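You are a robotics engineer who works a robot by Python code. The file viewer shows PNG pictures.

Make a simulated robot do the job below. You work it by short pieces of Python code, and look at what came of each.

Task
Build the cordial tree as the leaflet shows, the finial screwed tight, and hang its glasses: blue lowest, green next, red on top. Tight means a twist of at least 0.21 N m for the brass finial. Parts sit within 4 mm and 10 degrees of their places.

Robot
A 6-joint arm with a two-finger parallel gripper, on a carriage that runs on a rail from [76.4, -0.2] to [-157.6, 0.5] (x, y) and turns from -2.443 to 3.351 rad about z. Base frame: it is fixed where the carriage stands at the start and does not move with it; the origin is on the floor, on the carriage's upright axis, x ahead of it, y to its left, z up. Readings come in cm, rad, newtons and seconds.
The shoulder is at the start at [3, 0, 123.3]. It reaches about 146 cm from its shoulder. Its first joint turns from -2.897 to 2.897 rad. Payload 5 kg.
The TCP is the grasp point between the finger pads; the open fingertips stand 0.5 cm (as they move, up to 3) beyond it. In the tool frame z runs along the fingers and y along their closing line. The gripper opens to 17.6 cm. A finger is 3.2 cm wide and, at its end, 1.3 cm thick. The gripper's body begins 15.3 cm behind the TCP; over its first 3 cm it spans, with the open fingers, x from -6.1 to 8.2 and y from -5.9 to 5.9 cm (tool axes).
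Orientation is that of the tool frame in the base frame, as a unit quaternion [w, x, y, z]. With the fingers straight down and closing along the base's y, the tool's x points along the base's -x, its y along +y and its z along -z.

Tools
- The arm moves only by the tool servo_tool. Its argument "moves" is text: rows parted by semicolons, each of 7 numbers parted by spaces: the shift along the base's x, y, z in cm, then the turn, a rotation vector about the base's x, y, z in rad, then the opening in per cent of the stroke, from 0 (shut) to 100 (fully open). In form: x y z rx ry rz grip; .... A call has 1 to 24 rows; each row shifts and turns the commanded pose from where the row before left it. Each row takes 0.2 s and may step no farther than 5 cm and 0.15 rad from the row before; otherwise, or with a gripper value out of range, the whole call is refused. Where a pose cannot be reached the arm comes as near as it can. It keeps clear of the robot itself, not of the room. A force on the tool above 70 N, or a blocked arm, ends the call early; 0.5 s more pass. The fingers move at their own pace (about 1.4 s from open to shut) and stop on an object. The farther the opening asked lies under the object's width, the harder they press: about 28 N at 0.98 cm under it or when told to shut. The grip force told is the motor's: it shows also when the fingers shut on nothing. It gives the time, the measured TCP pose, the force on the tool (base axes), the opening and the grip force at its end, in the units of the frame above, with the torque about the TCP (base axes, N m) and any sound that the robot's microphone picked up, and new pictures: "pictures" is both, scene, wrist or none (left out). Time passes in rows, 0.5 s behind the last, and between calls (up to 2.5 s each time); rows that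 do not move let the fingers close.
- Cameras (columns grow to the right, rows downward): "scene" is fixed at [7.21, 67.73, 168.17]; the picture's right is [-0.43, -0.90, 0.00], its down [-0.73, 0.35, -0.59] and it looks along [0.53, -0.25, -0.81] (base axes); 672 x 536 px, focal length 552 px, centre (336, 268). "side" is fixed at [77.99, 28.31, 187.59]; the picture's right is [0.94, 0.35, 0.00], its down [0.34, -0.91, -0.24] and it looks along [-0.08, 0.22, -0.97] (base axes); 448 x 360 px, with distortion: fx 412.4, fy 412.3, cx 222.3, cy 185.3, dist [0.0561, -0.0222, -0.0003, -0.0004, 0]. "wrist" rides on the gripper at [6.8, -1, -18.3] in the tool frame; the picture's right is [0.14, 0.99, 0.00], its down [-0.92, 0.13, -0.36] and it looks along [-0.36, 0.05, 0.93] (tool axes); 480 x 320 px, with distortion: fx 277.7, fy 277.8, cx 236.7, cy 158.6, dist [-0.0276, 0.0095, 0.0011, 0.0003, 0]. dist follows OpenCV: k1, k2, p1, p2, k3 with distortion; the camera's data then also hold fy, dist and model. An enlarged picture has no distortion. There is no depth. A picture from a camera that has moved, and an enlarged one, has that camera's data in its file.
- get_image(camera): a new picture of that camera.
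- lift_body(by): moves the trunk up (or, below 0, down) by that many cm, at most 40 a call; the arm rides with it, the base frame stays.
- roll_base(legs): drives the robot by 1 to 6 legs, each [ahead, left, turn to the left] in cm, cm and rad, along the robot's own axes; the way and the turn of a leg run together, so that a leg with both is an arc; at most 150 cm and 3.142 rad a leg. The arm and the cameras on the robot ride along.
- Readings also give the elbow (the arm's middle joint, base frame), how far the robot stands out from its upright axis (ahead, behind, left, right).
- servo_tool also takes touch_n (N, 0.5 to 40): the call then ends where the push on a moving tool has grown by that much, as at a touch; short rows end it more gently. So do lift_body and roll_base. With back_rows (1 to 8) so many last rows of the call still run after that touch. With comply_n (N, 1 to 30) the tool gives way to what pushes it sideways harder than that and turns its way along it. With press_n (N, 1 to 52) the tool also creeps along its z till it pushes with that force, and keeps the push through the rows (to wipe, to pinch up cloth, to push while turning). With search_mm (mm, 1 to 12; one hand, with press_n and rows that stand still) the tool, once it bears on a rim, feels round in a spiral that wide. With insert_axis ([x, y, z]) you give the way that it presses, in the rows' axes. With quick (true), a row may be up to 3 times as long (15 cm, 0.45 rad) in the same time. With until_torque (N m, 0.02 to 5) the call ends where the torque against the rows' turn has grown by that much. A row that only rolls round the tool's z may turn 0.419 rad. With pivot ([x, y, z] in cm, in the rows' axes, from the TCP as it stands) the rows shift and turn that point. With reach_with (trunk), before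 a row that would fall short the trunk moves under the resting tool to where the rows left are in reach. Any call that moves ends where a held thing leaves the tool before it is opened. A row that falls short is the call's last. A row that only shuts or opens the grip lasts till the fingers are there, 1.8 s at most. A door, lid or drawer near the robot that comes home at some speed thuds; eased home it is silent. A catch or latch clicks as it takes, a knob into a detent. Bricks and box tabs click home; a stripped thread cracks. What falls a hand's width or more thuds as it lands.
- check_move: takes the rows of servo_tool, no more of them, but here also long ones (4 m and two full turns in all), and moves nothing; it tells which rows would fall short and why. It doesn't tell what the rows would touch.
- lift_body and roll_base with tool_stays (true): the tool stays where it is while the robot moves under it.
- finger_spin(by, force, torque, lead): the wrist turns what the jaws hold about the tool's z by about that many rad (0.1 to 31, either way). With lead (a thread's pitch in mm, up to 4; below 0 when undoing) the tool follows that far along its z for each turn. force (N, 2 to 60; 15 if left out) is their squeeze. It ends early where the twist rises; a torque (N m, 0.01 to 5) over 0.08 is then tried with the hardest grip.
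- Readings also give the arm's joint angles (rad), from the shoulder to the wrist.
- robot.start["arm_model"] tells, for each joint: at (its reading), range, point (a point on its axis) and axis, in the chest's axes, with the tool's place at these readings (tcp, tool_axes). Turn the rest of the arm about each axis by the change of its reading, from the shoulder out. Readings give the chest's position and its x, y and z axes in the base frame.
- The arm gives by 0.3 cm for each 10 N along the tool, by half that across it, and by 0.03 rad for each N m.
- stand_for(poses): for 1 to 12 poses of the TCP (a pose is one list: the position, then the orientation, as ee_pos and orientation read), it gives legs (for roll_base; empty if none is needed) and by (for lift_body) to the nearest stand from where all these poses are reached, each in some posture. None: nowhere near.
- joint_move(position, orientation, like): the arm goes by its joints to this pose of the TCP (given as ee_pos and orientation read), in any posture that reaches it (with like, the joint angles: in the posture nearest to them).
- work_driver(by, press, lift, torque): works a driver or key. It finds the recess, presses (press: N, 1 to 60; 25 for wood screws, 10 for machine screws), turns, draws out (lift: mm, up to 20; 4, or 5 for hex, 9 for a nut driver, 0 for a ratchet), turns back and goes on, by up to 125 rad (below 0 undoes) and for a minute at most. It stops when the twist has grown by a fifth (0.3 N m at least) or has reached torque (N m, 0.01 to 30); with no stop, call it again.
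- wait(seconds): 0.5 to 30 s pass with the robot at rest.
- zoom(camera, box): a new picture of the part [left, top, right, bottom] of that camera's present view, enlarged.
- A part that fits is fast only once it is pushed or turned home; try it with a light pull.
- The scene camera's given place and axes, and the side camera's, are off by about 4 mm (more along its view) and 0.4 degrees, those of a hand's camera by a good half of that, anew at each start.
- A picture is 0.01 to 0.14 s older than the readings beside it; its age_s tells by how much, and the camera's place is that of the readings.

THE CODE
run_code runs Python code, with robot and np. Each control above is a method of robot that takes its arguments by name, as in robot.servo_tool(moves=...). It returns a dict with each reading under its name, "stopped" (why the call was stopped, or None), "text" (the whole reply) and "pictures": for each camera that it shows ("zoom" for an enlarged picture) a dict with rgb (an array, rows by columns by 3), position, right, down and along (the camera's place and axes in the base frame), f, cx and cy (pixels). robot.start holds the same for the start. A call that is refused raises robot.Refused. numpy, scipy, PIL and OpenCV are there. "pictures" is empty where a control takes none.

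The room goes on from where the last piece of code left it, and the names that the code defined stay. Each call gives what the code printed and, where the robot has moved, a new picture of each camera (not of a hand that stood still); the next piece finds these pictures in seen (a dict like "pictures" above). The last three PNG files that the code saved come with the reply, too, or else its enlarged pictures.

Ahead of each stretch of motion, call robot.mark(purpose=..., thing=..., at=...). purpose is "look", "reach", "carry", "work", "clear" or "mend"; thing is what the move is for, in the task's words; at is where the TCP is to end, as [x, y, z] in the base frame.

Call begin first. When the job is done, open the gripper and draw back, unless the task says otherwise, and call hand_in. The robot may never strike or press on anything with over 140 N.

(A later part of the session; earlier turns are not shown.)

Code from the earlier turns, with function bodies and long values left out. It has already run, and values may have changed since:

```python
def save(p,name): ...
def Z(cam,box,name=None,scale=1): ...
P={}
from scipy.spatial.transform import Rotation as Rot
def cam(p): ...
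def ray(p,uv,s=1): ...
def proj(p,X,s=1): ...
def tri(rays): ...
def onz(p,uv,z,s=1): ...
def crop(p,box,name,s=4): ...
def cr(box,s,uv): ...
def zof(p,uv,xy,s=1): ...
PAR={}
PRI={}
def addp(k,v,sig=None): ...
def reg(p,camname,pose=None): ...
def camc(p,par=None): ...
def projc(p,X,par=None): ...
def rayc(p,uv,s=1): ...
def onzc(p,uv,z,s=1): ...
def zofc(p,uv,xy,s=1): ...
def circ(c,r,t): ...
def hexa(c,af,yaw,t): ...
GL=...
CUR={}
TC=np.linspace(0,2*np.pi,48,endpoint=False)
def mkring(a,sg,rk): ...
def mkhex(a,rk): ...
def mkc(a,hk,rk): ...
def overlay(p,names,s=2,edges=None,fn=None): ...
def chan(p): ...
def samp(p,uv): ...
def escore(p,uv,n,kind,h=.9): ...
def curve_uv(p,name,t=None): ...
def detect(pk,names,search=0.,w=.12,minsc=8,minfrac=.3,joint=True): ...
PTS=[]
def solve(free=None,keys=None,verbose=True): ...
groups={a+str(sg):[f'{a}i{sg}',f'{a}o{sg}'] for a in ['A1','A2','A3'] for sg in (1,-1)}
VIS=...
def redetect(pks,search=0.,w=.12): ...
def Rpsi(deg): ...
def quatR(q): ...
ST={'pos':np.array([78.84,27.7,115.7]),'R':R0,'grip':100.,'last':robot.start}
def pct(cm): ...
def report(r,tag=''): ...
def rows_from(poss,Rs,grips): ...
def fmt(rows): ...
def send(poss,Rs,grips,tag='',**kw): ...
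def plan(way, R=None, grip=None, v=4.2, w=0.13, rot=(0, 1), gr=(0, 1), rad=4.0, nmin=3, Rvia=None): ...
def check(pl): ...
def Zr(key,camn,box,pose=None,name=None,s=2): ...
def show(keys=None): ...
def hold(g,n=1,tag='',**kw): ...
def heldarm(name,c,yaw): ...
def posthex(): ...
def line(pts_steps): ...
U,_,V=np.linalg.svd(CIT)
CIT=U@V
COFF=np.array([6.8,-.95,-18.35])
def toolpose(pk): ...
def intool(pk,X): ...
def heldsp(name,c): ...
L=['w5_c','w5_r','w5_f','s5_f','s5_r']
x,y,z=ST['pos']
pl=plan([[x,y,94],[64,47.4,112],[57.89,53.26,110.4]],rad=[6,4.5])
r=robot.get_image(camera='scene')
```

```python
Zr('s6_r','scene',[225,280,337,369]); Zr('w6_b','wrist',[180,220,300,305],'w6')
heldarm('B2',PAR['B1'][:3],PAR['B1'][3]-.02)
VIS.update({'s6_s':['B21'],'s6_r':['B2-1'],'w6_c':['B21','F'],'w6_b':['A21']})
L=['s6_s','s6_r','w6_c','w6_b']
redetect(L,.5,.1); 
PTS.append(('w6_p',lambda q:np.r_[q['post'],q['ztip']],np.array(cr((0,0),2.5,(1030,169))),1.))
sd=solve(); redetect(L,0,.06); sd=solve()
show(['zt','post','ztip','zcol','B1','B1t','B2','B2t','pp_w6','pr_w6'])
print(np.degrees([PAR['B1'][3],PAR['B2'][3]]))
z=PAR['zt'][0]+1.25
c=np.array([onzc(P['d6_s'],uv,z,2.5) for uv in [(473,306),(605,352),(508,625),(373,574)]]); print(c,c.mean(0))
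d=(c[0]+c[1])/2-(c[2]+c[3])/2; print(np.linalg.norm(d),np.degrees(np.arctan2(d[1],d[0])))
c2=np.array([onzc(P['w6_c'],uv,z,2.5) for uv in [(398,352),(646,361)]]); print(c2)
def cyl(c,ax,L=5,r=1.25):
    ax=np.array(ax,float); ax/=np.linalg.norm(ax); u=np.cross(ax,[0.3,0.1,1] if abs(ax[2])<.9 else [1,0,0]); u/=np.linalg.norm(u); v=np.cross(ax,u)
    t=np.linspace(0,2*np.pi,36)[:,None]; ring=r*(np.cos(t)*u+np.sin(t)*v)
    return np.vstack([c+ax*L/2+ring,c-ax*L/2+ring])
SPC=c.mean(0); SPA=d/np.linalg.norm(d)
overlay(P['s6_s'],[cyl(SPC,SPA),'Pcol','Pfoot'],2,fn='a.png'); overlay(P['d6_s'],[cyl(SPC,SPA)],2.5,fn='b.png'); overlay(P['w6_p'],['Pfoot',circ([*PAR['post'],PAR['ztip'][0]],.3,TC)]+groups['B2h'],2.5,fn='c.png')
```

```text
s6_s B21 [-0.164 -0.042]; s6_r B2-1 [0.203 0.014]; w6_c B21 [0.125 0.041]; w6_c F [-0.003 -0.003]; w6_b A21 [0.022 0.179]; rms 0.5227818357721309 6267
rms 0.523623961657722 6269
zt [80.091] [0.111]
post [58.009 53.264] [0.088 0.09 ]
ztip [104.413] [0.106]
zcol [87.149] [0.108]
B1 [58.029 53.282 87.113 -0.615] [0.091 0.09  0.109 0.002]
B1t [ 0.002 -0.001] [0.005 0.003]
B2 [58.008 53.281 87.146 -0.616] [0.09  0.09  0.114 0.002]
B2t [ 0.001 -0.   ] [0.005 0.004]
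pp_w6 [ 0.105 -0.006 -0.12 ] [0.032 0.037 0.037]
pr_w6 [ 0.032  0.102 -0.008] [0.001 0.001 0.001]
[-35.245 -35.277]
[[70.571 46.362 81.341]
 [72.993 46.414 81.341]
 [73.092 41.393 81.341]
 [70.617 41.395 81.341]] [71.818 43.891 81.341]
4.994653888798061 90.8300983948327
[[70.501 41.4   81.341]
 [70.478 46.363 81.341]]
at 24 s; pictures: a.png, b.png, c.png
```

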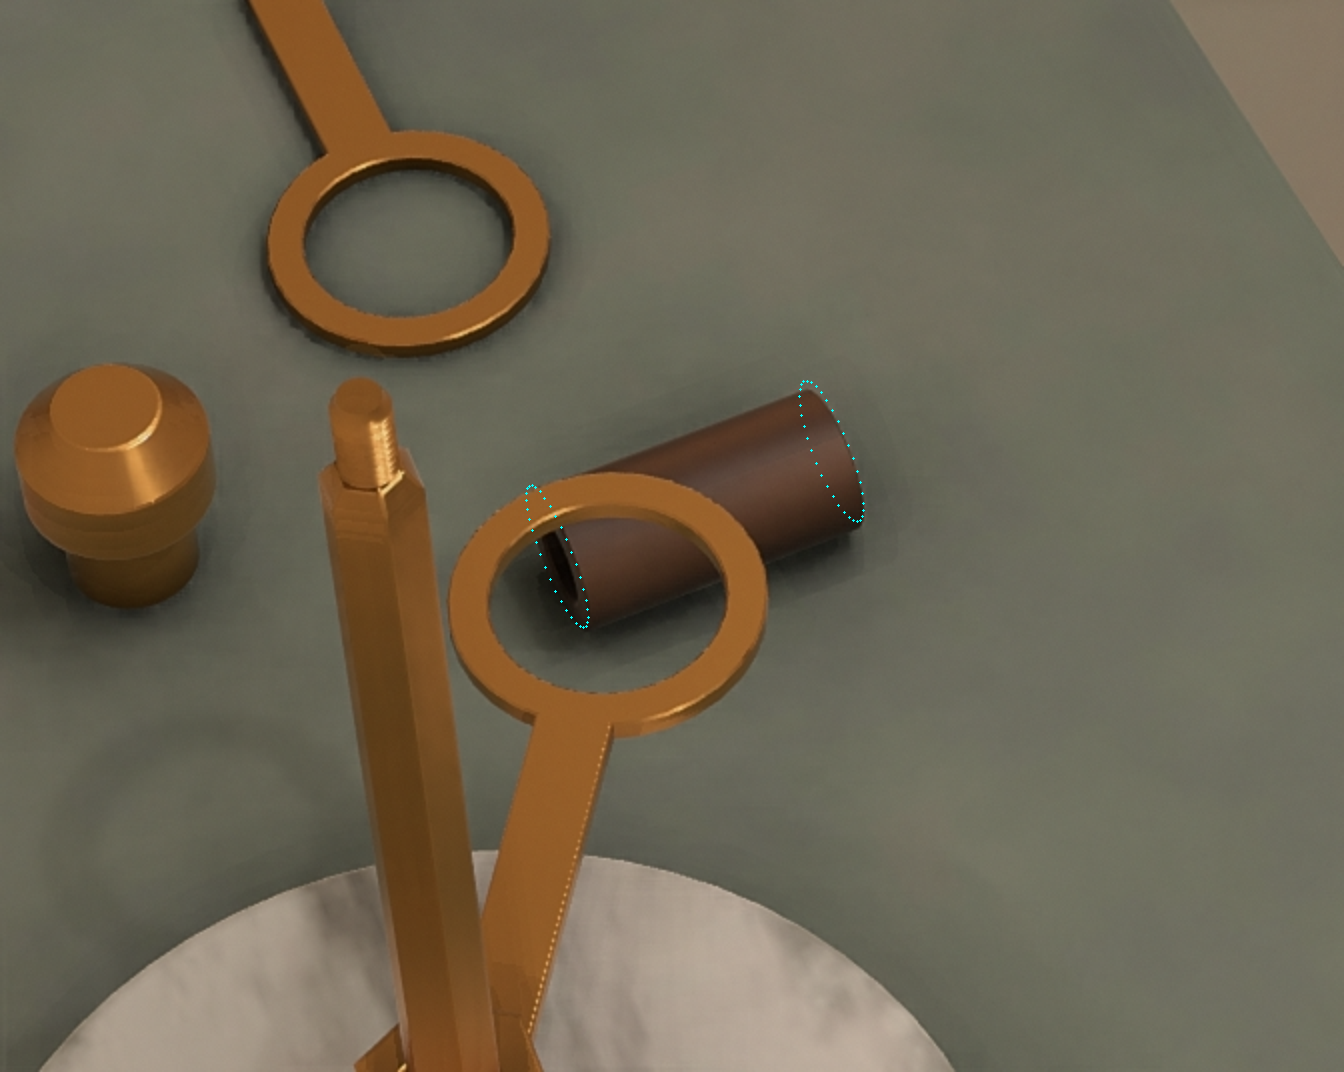

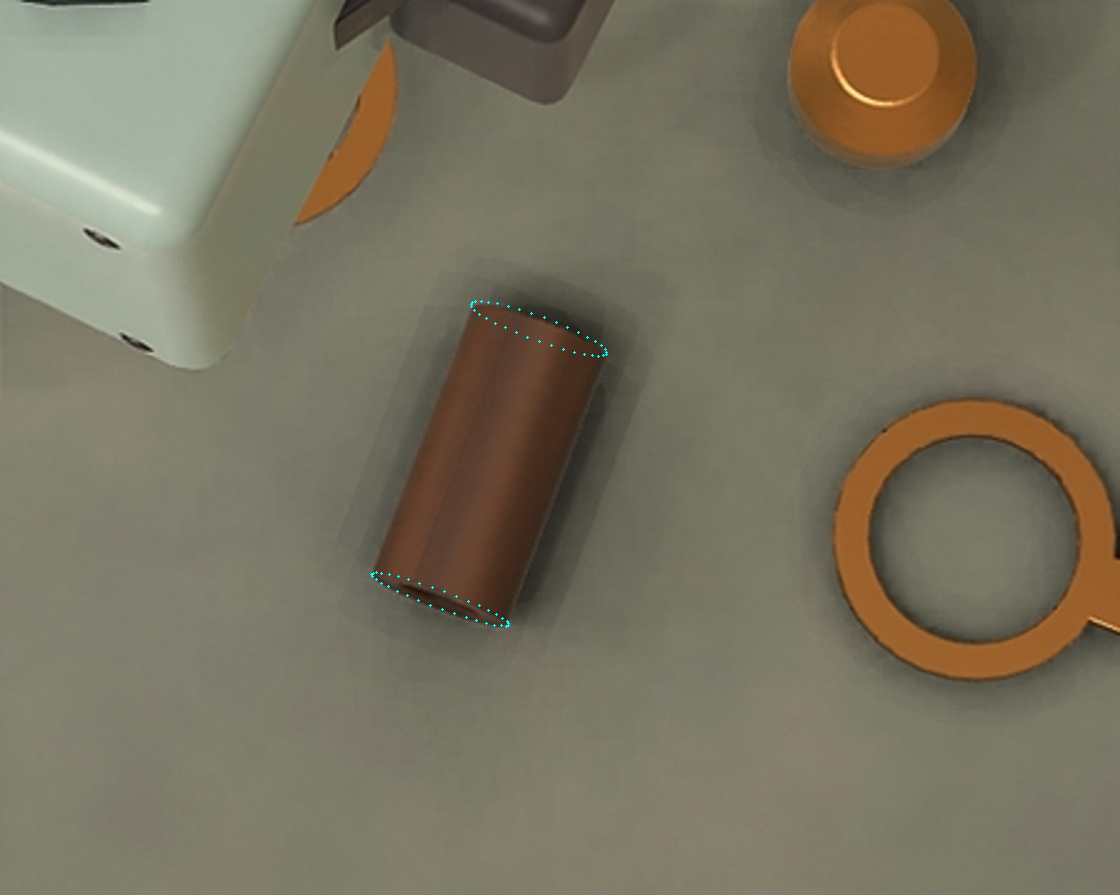

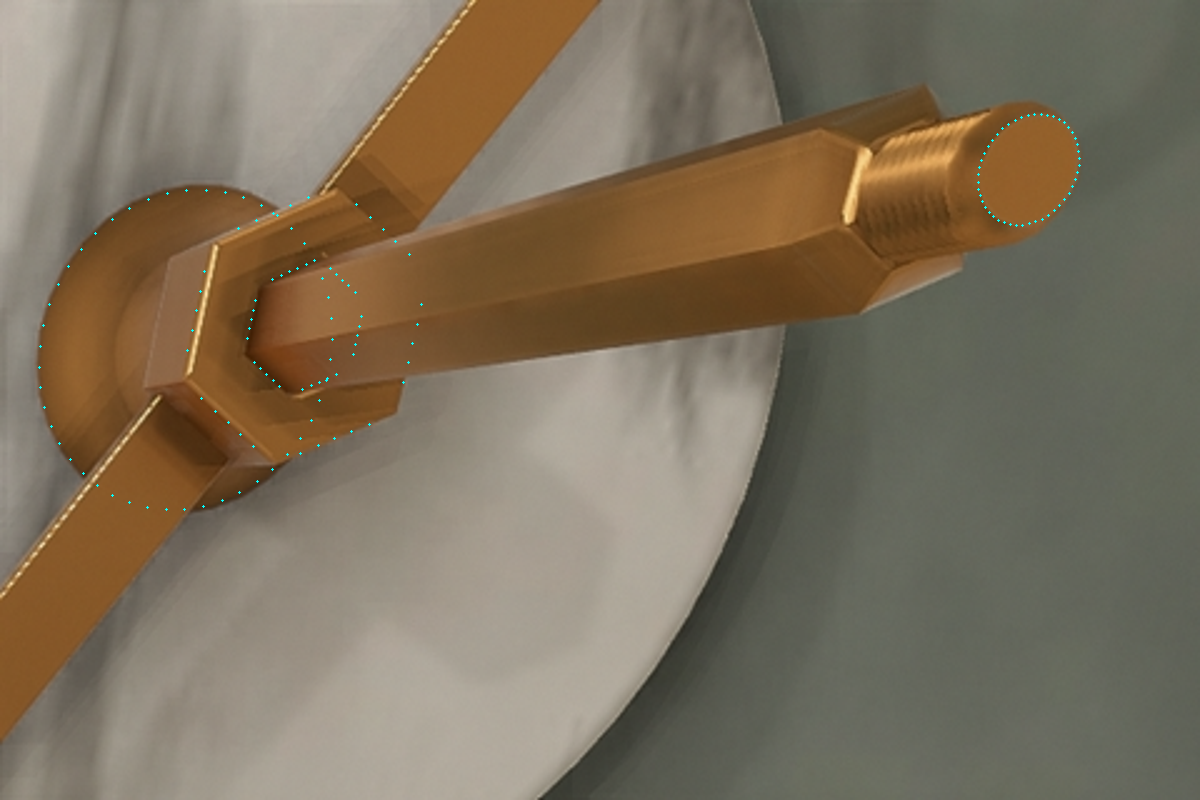

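```python
def boxpts(x,y,z,st=.5):
    ax=[np.linspace(a,b,max(2,int(np.ceil((b-a)/st))+1)) for a,b in (x,y,z)]
    G=np.stack(np.meshgrid(*ax,indexing='ij'),-1); m=np.ones(G.shape[:3],bool); m[1:-1,1:-1,1:-1]=False
    return G[m]
def gpts(g):
    h=g/2; f=[boxpts((-1.6,1.6),(h,h+1.3),(-1.4,2.9)),boxpts((-2.1,2.1),(h,h+2.5),(-7.6,-.8),.7)]
    for t in np.linspace(0,1,8):
        y0=h+(2.3-h)*t; f.append(boxpts((-1.8,1.8),(y0,y0+2.5),(-7.6-7.7*t-.5,-7.6-7.7*t+.5),.9))
    f=np.vstack(f); f=np.vstack([f,f*[1,-1,1]])
    return np.vstack([f,boxpts((-6.1,6.1),(-6,6),(-26,-15.3),1.),boxpts((5,9.8),(-3,1),(-22.5,-17),1.),boxpts((-6,6),(-6,6),(-42,-26),2.)])
def sd_cyl(X,c,r,z0,z1):
    a=np.linalg.norm(X[:,:2]-c[:2],axis=1)-r; b=np.maximum(z0-X[:,2],X[:,2]-z1)
    return np.minimum(np.maximum(a,b),0)+np.hypot(np.maximum(a,0),np.maximum(b,0))
def sd_arm(X,c,yaw,z):
    u=np.array([np.cos(yaw),np.sin(yaw)]); d=X[:,:2]-c[:2]; a=np.abs(d@u); b=np.abs(d@[-u[1],u[0]])
    bar=np.hypot(np.maximum(a-8,0),np.maximum(b-.6,0)); ring=np.maximum(np.abs(np.hypot(a-10.03,b)-2.14)-.31,0)
    return np.hypot(np.minimum(bar,ring),np.maximum(np.maximum(z-X[:,2],X[:,2]-z-.3),0))
OB={}
ZT=80.09; pc=PAR['post'].copy()
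OB['table']=lambda X:X[:,2]-ZT
OB['marble']=lambda X:sd_cyl(X,pc,8.2,ZT,83.6)
OB['post']=lambda X:sd_cyl(X,pc,.7,83,104.45)
OB['stack']=lambda X:sd_cyl(X,pc,1.45,83,89.1)
OB['blue arm']=lambda X:sd_arm(X,pc,np.radians(-35.3),87.14)
for a in ['A2','A3']:
    OB[a]=(lambda v:lambda X:sd_arm(X,v,v[2],ZT))(PAR[a].copy()); OB[a+'hub']=(lambda v:lambda X:sd_cyl(X,v,1.45,ZT,ZT+2))(PAR[a].copy())
OB['S2']=lambda X:sd_cyl(X,PAR['S2'],1.25,ZT,ZT+5)
OB['F']=lambda X:sd_cyl(X,PAR['F'],1.65,ZT,ZT+4)
for g in GL: OB[g]=(lambda v:lambda X:sd_cyl(X,v,2.55,ZT,ZT+6.75))(PAR[g].copy())
# leaflet corners from the two fixed cameras
s0=dict(robot.start['pictures']['scene']); reg(s0,'scene'); d0=dict(robot.start['pictures']['side']); reg(d0,'side')
LC=[tri([rayc(s0,a),rayc(d0,b)]) for a,b in [((23,261),(274,20)),((174,320),(241,121)),((136,169),(386,183))]]
print(LC)
la,lb,lc=[c[0] for c in LC]; LP=np.array([lb+(la-lb)*s+(lc-lb)*t for s in np.linspace(0,1,25) for t in np.linspace(0,1,35)])
from scipy.spatial import cKDTree
LT=cKDTree(LP); OB['leaflet']=lambda X:LT.query(X)[0]
def clear(pl,held=None,skip=(),top=5,gap=None):
    poss,Rs,gs=pl; p0,Rp,g0=ST['pos'],ST['R'],ST['grip']; best={}
    for i,(p,R,g) in enumerate(zip(poss,Rs,gs)):
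        for f in (.5,1):
            q=p0+(np.array(p)-p0)*f; Q=Rot.from_rotvec((R*Rp.inv()).as_rotvec()*f)*Rp
            G=gpts(gap if gap else (g0+(g-g0)*f)*.1762)
            if held is not None: G=np.vstack([G,held])
            X=Q.apply(G)+q
            for k,fn in OB.items():
                if k in skip: continue
                d=fn(X).min()
                if k not in best or d<best[k][0]: best[k]=(round(float(d),2),i)
        p0,Rp,g0=np.array(p),R,g
    print(sorted(best.items(),key=lambda kv:kv[1][0])[:top])
def Rtilt(psi,tilt): return Rpsi(psi)*Rot.from_euler('y',tilt,degrees=True)
Rg=Rtilt(90.5,-45); print(Rg.as_matrix())
Rp=Rtilt(-5.5,45); print(Rp.as_matrix())
ST['R']=quatR(ST['last']['orientation'])
zt_=Rg.apply([0,0,1]); G1=np.array([71.75-.06,42.58+.02,83.48])
pl=plan([G1-9*zt_,G1-1.8*zt_],Rg,pct(4.6),rot=(0,.8),gr=(0,.5),w=.14)
check(pl); clear(pl)
sv=dict(ST); ST.update(pos=G1,R=Rg,grip=0)
held=Rg.inv().apply(cyl(SPC,SPA)-G1)
cb=Rg.inv().apply(SPC+2.5*SPA-G1); print('bottom centre in tool',cb,Rp.apply(cb))
HOV=np.array([57.97,53.27,105.6])-Rp.apply(cb); print(HOV)
pl2=plan([G1+[.5,-2,10],[67,46,113],HOV],Rp,0,rot=(.12,.95),w=.14,rad=[5,5]); clear(pl2,held,gap=2.5); print(len(pl2[0]))
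rows=rows_from(*pl2)
ST.update(sv)
rows=rows_from([G1],[Rg],[20])+[list(np.sum(np.array(rows)[:,:3],0))+list((Rp*Rg.inv()).as_rotvec())+[20],[0,0,-16.5,0,0,0,20]]
print(robot.check_move(moves=fmt(rows))['text'])
```

```text
[(array([ 67.921,  86.876, 106.103]), [0.0, 0.0]), (array([66.734, 71.747, 80.857]), [0.01, 0.01]), (array([108.8  ,  68.688,  80.812]), [0.11, 0.11])]
[[ 0.006 -1.    -0.006]
 [-0.707 -0.009  0.707]
 [-0.707  0.    -0.707]]
[[-0.704  0.096 -0.704]
 [ 0.068  0.995  0.068]
 [ 0.707  0.    -0.707]]
24 every row is in reach
[('table', (1.48, 23)), ('blue arm', (2.88, 23)), ('A2', (3.59, 23)), ('marble', (5.17, 23)), ('F', (6.3, 23))]
bottom centre in tool [-1.168 -0.125  4.192] [-2.141  0.081 -3.79 ]
[ 60.111  53.189 109.39 ]
[('table', (0.15, 0)), ('post', (1.26, 26)), ('blue arm', (1.64, 3)), ('A2', (3.64, 0)), ('F', (5.03, 0))]
27
every row is in reach
at 24 s; pictures: scene, wrist, side
```

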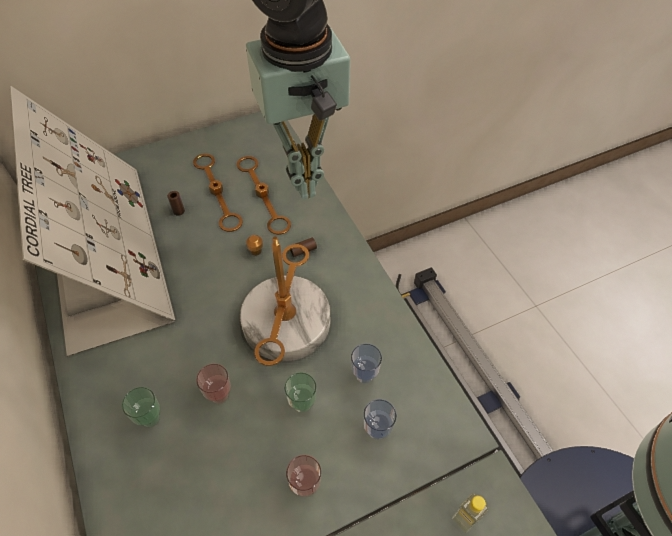

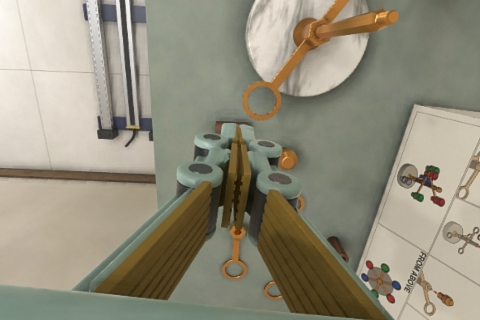

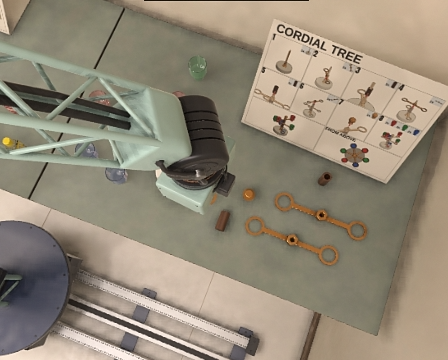

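```python
pl=plan([G1-9*zt_,G1-1.8*zt_],Rg,pct(4.6),rot=(0,.88),gr=(0,.5),w=.147); clear(pl); print(len(pl[0]))
robot.mark(purpose='mend',thing='first spacer, lying on the table',at=list(G1))
r=send(*pl,tag='pre S1 lying')
print(np.degrees((quatR(r['orientation'])*Rg.inv()).as_rotvec()))
Zr('w7_c','wrist',[160,95,320,202],'w7','a.png',2.5)
Zr('s7_f','scene',[260,190,372,279],None,'b.png',2)
Zr('d7_f','side',[185,195,259.6,254.6],None,'c.png',2.5)
```

```text
[('table', (1.48, 20)), ('blue arm', (2.88, 20)), ('A2', (3.59, 20)), ('marble', (5.17, 20)), ('F', (6.3, 20))]
21
pre S1 lying t 29.4 pos [71.9, 41.28, 84.69] cmd [71.701 41.327 84.753] yaw/tilt [90.187  0.605 45.257] F [-0.5, -0.2, 0.5] T [0.01, -0.05, -0.01] gap 4.65 0.0 stop None
    joints allow a turn about the tool's z of: [5.76, 0.0]
[0.257 0.295 0.06 ]
at 29 s; pictures: scene, wrist, side, a.png, b.png, c.png
```

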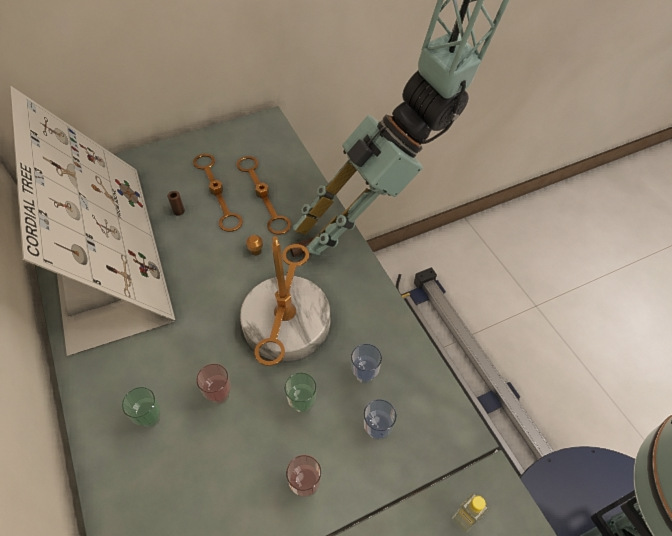

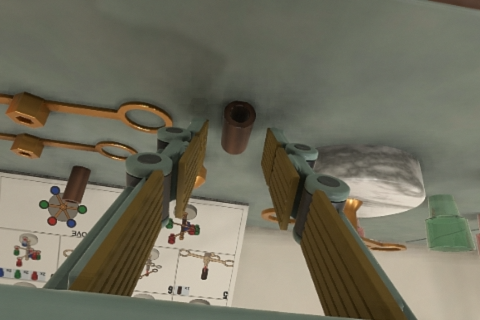

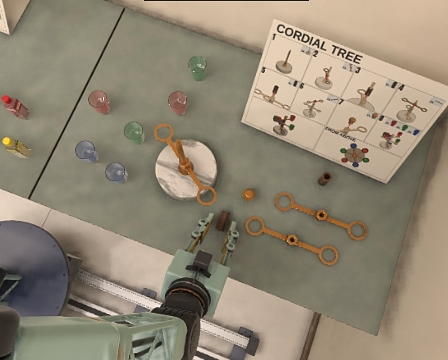

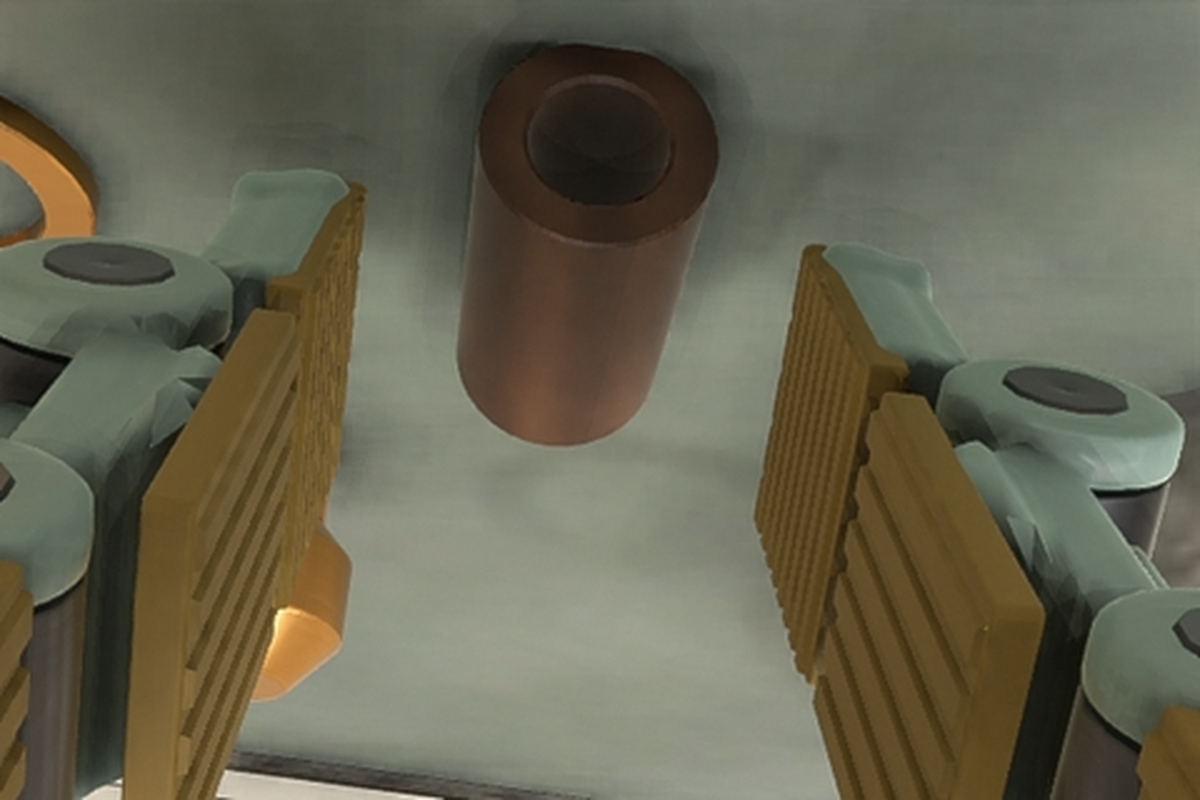

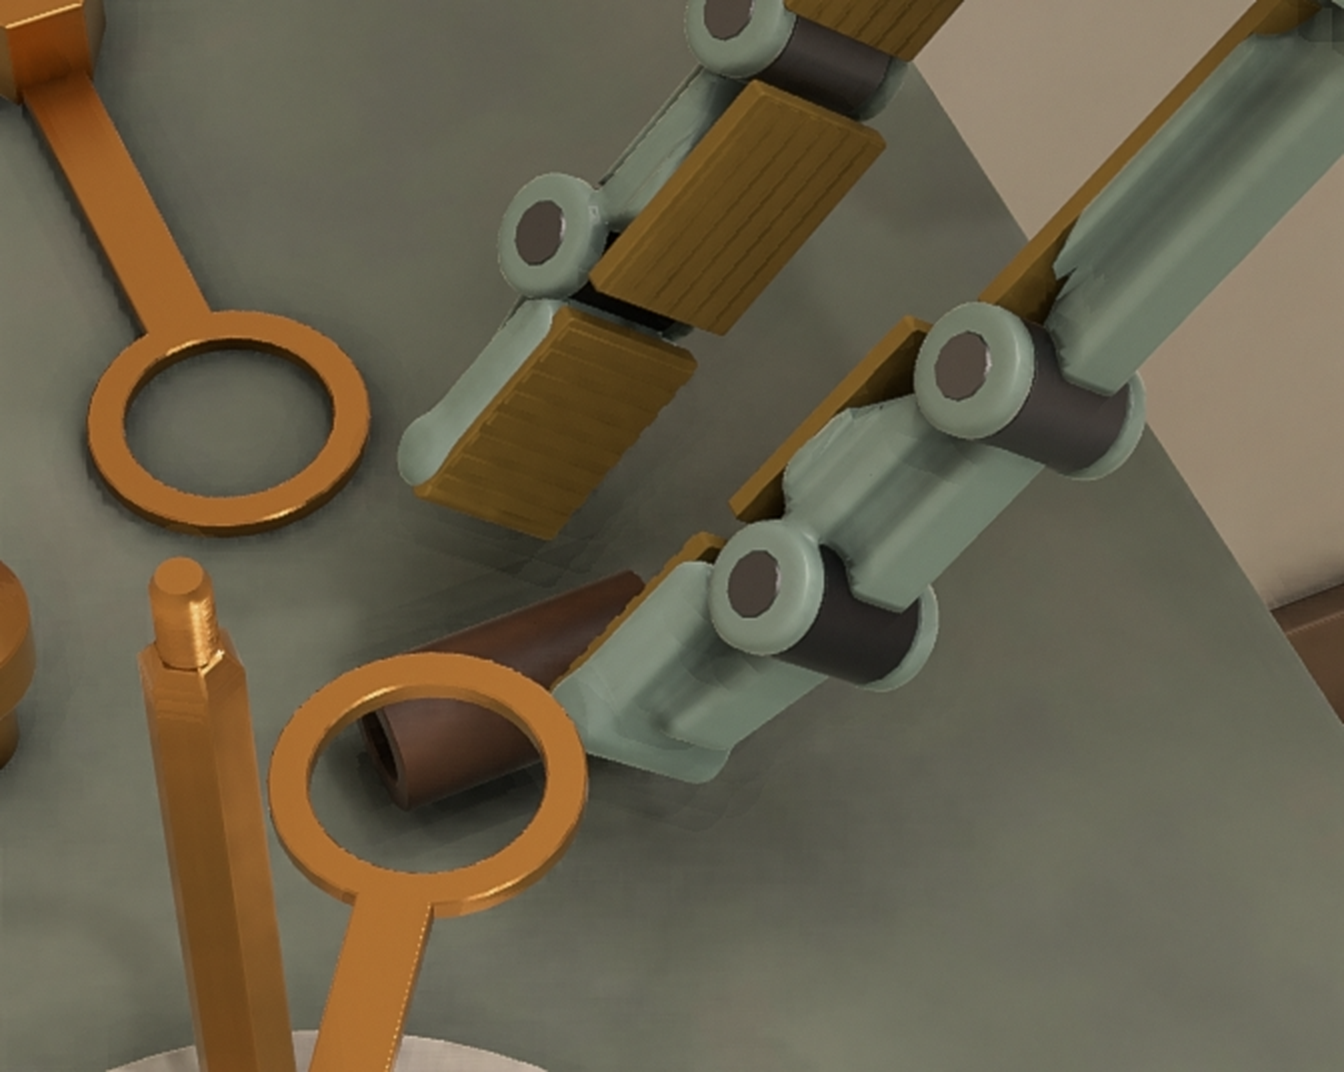

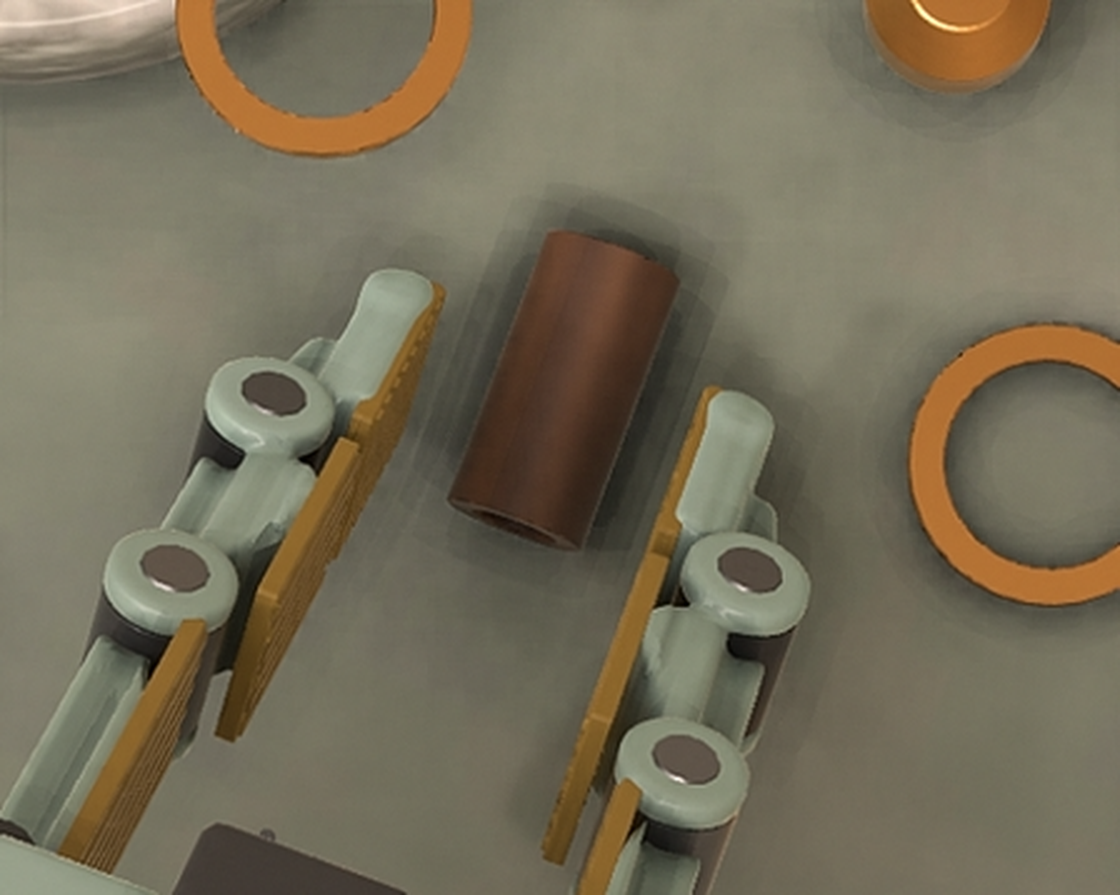

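```python
print(ST['last']['joint angles'])
print('low corner',tri([rayc(P['s7_f'],(555,541),2),rayc(P['w7_c'],(365,187),2.5)]))
X,e=tri([rayc(P['s7_f'],(414,490),2),rayc(P['d7_f'],(708,386),2.5)]); print('high corner +x',X,e)
print('high corner -x',onzc(P['d7_f'],(445,284),X[2],2.5))
t,Rt=toolpose('w7_c'); print(t,Rt)
for sx in (1.58,-1.58):
    for sy in (2.3,-2.3): print(t+Rt@[sx,sy-.07,2.9])
print('spacer end',onzc(P['w7_c'],(599,143),ZT+1.25,2.5), intool('w7_c',[71.75,41.4,81.34]))
overlay(P['w7_c'],[cyl(np.array([71.75,43.89,81.34]),SPA)],2.5,fn='a.png')
```

```text
[-0.25, 1.021, 0.0, 1.923, 1.611, 0.764, -2.859]
low corner (array([74.133, 42.157, 81.675]), [0.04, 0.04])
high corner +x [74.226 44.445 84.025] [0.06, 0.06]
high corner -x [69.447 44.447 84.025]
[71.822 41.302 84.794] [[ 0.002 -1.    -0.007]
 [-0.703 -0.006  0.711]
 [-0.711  0.003 -0.703]]
[69.576 42.239 81.638]
[74.176 42.268 81.624]
[69.569 44.461 83.885]
[74.169 44.49  83.871]
spacer end [71.82  41.292 81.34 ] [2.387 0.061 2.499]
at 29 s; pictures: a.png
```

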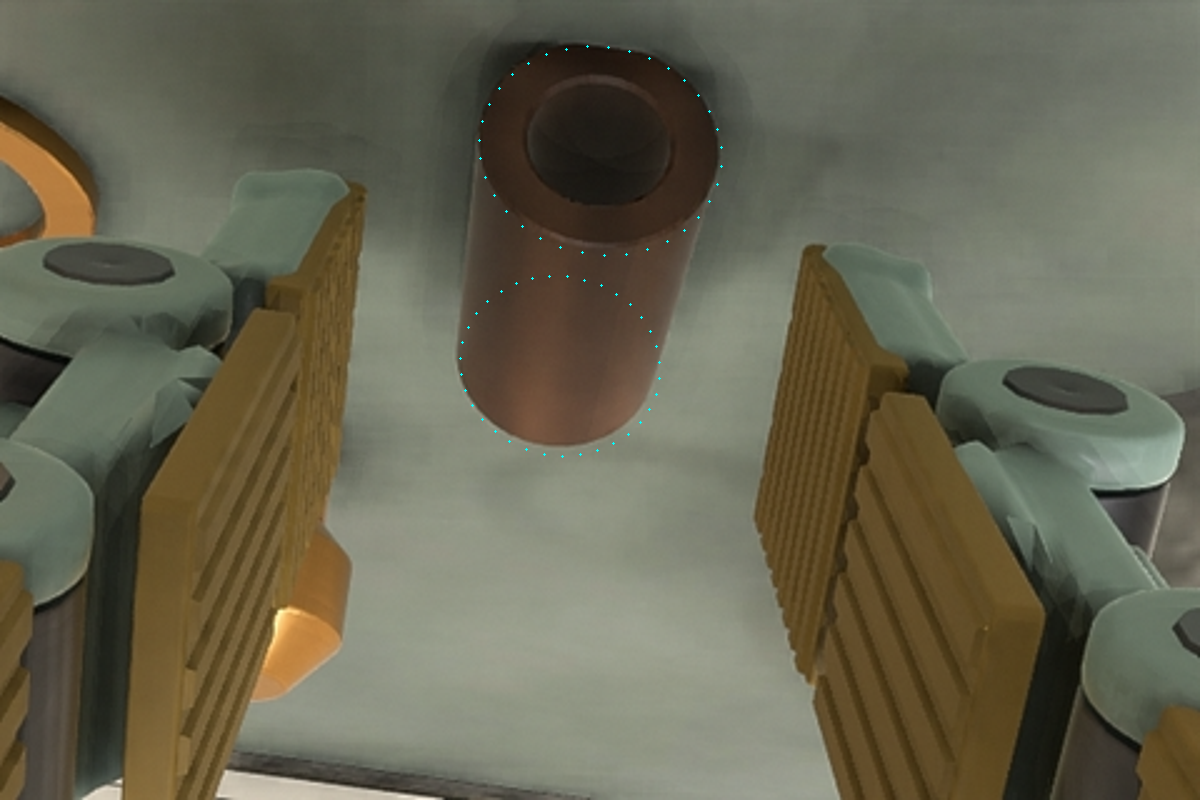

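```python
tgt=ST['pos']+[-.06,1.3,-1.35]
pl=line([(tgt,4)]); check(pl)
r=send(*pl,tag='at S1 lying',touch_n=5)
if not r['stopped']:
    r=hold(pct(1.85),tag='grip')
    print(r['joint angles'])
Zr('w8_c','wrist',[160,95,320,202],'w8','a.png',2.5)
Zr('s8_f','scene',[260,190,372,279],None,'b.png',2)
Zr('d8_f','side',[185,195,259.6,254.6],None,'c.png',2.5)
```

```text
4 every row is in reach
at S1 lying t 30.7 pos [71.83, 42.61, 83.37] cmd [71.641 42.627 83.403] yaw/tilt [90.187  0.605 45.257] F [-0.9, -0.2, 0.4] T [-0.02, 0.0, 0.0] gap 4.65 0.1 stop None
    joints allow a turn about the tool's z of: [5.76, 0.0]
grip t 31.4 pos [71.83, 42.61, 83.39] cmd [71.641 42.627 83.403] yaw/tilt [90.187  0.605 45.257] F [0.0, 0.7, 0.7] T [0.0, 0.01, -0.03] gap 2.31 11.7 stop None
    mean force: [0.15, -0.21, 0.23] | joints allow a turn about the tool's z of: [5.76, 0.0]
[-0.267, 1.042, 0.0, 1.911, 1.637, 0.761, -2.871]
at 31 s; pictures: scene, wrist, side, a.png, b.png, c.png
```

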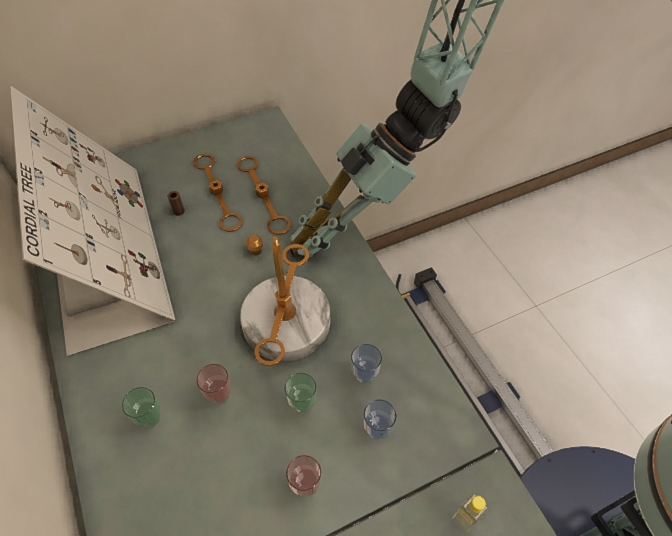

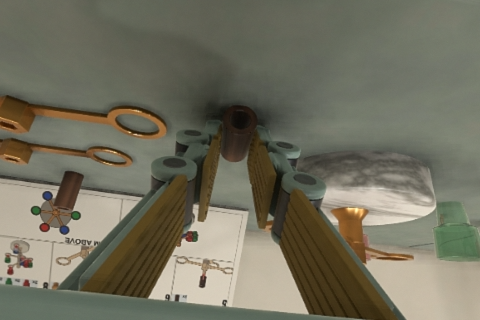

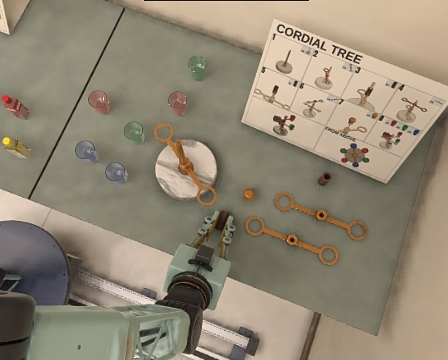

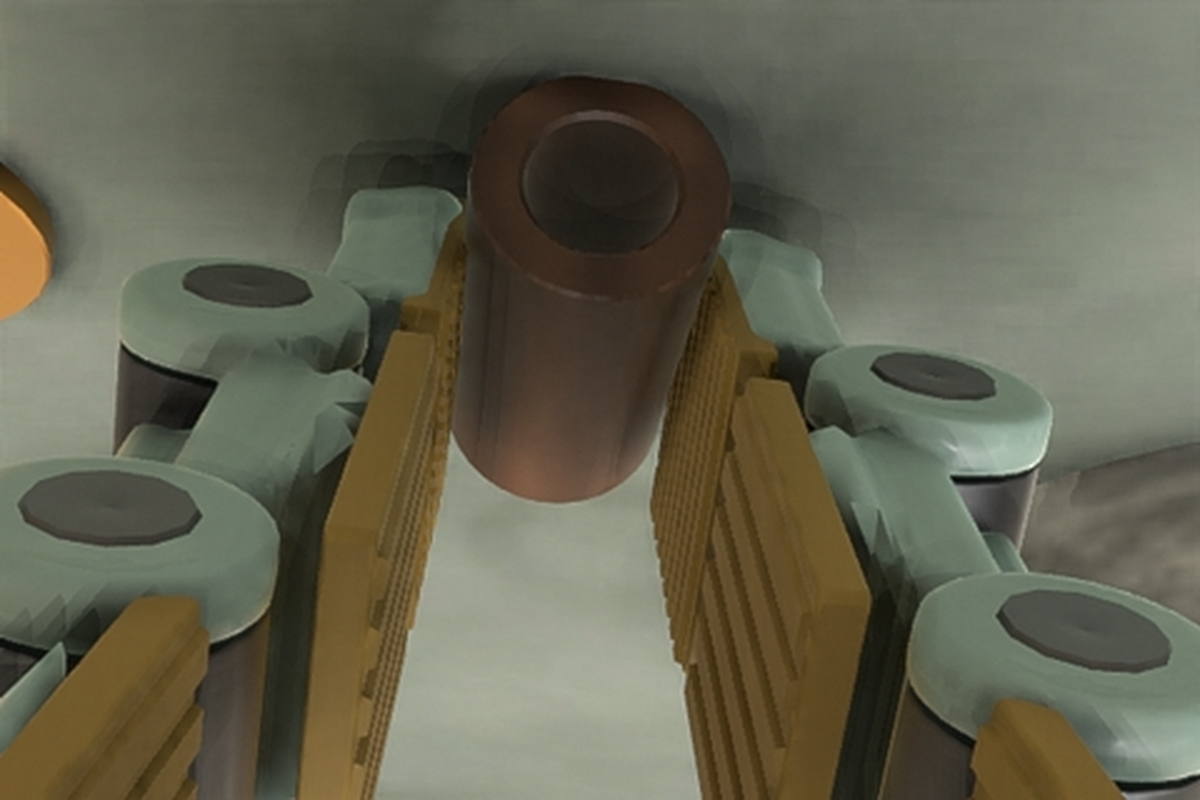

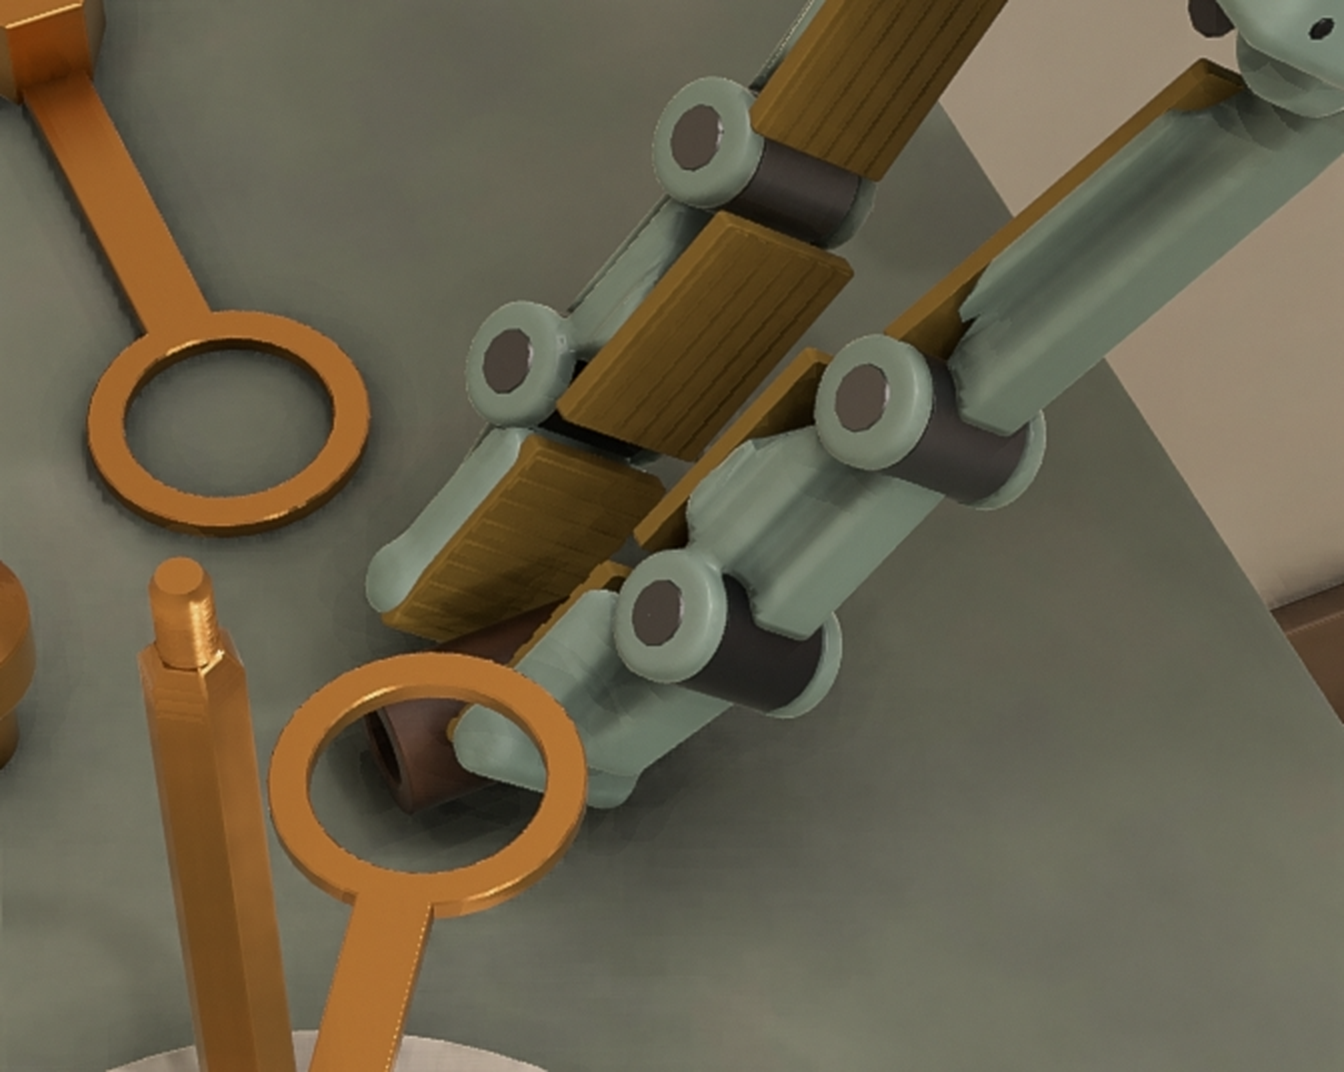

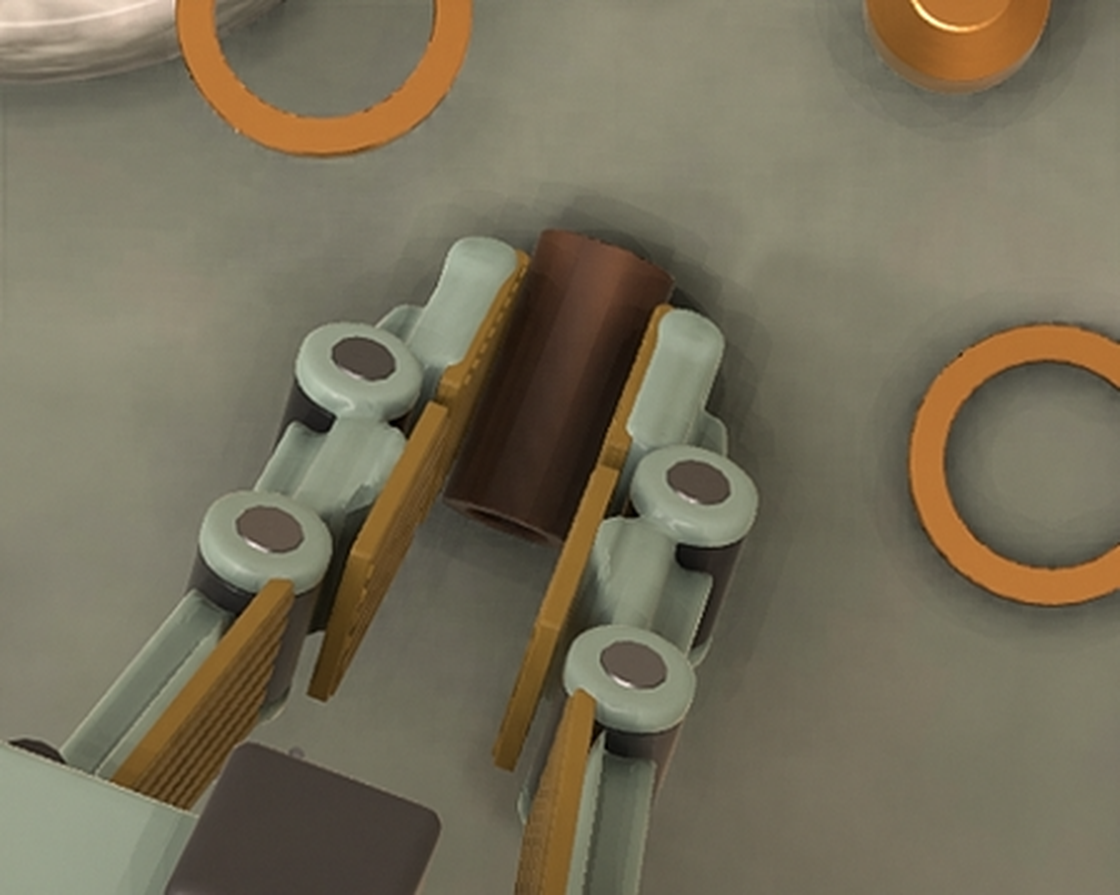

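```python
_gp=gpts
def gpts(g): return np.vstack([_gp(g),boxpts((-9.8,-5),(-3,3),(-22.5,-17),1.)])
c=np.array([onzc(P['d8_f'],uv,81.3,2.5) for uv in [(541,230),(673,277),(445,497)]]); print(c)
SPC=(c[1]+c[2])/2; d=c[0]-c[2]; SPA=d/np.linalg.norm(d); print(SPC,SPA)
t,Rt=toolpose('w8_c'); print(t, 'rot err',np.degrees((Rot.from_matrix(Rt)*ST['R'].inv()).as_rotvec()))
ct=(SPC-t)@Rt; at=SPA@Rt; print(ct,at)
held=cyl(ct,at)
cb=ct+2.5*at
HOV=np.array([58.02-.1,53.26+.0,105.7])-Rp.apply(cb); print(HOV,Rp.apply(at))
G=ST['pos']
pl2=plan([G+[.5,-2,10],[67,46,113],HOV],Rp,None,rot=(.1,.97),w=.147,rad=[5,5]); clear(pl2,held,gap=2.5); check(pl2)
robot.mark(purpose='carry',thing='first spacer',at=list(HOV-[0,0,16.6]))
r=send(*pl2,tag='S1 over post')
print(r['joint angles'],np.degrees((quatR(r['orientation'])*Rp.inv()).as_rotvec()))
Zr('w9_c','wrist',[160,95,320,202],'w9','a.png',2.5)
Zr('s9_f','scene',[220,180,332,269],None,'b.png',2)
Zr('d9_f','side',[145,110,219.6,169.6],None,'c.png',2.5)
```

```text
[[70.448 46.343 81.3  ]
 [72.877 46.378 81.3  ]
 [70.554 41.414 81.3  ]]
[71.715 43.896 81.3  ] [-0.021  1.     0.   ]
[71.688 42.645 83.51 ] rot err [ 0.268  0.223 -0.11 ]
[ 0.69  -0.045  2.444] [-0.704  0.014  0.71 ]
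[ 60.138  53.055 109.44 ] [-0.003  0.015 -1.   ]
[('table', (-0.01, 0)), ('post', (1.33, 24)), ('blue arm', (1.59, 3)), ('A2', (3.67, 0)), ('F', (5.11, 0))]
25 every row is in reach
S1 over post t 37.4 pos [60.26, 52.98, 109.3] cmd [ 60.138  53.055 109.44 ] yaw/tilt [-8.036 44.684  5.666] F [0.1, 0.3, 0.2] T [-0.01, -0.01, 0.03] gap 2.31 12.5 stop None
    joints allow a turn about the tool's z of: [2.443, -3.491]
[-0.562, 0.941, 0.0, 1.283, 0.447, 1.585, 0.51] [-0.007 -0.033 -0.205]
at 37 s; pictures: scene, wrist, side, a.png, b.png, c.png
```

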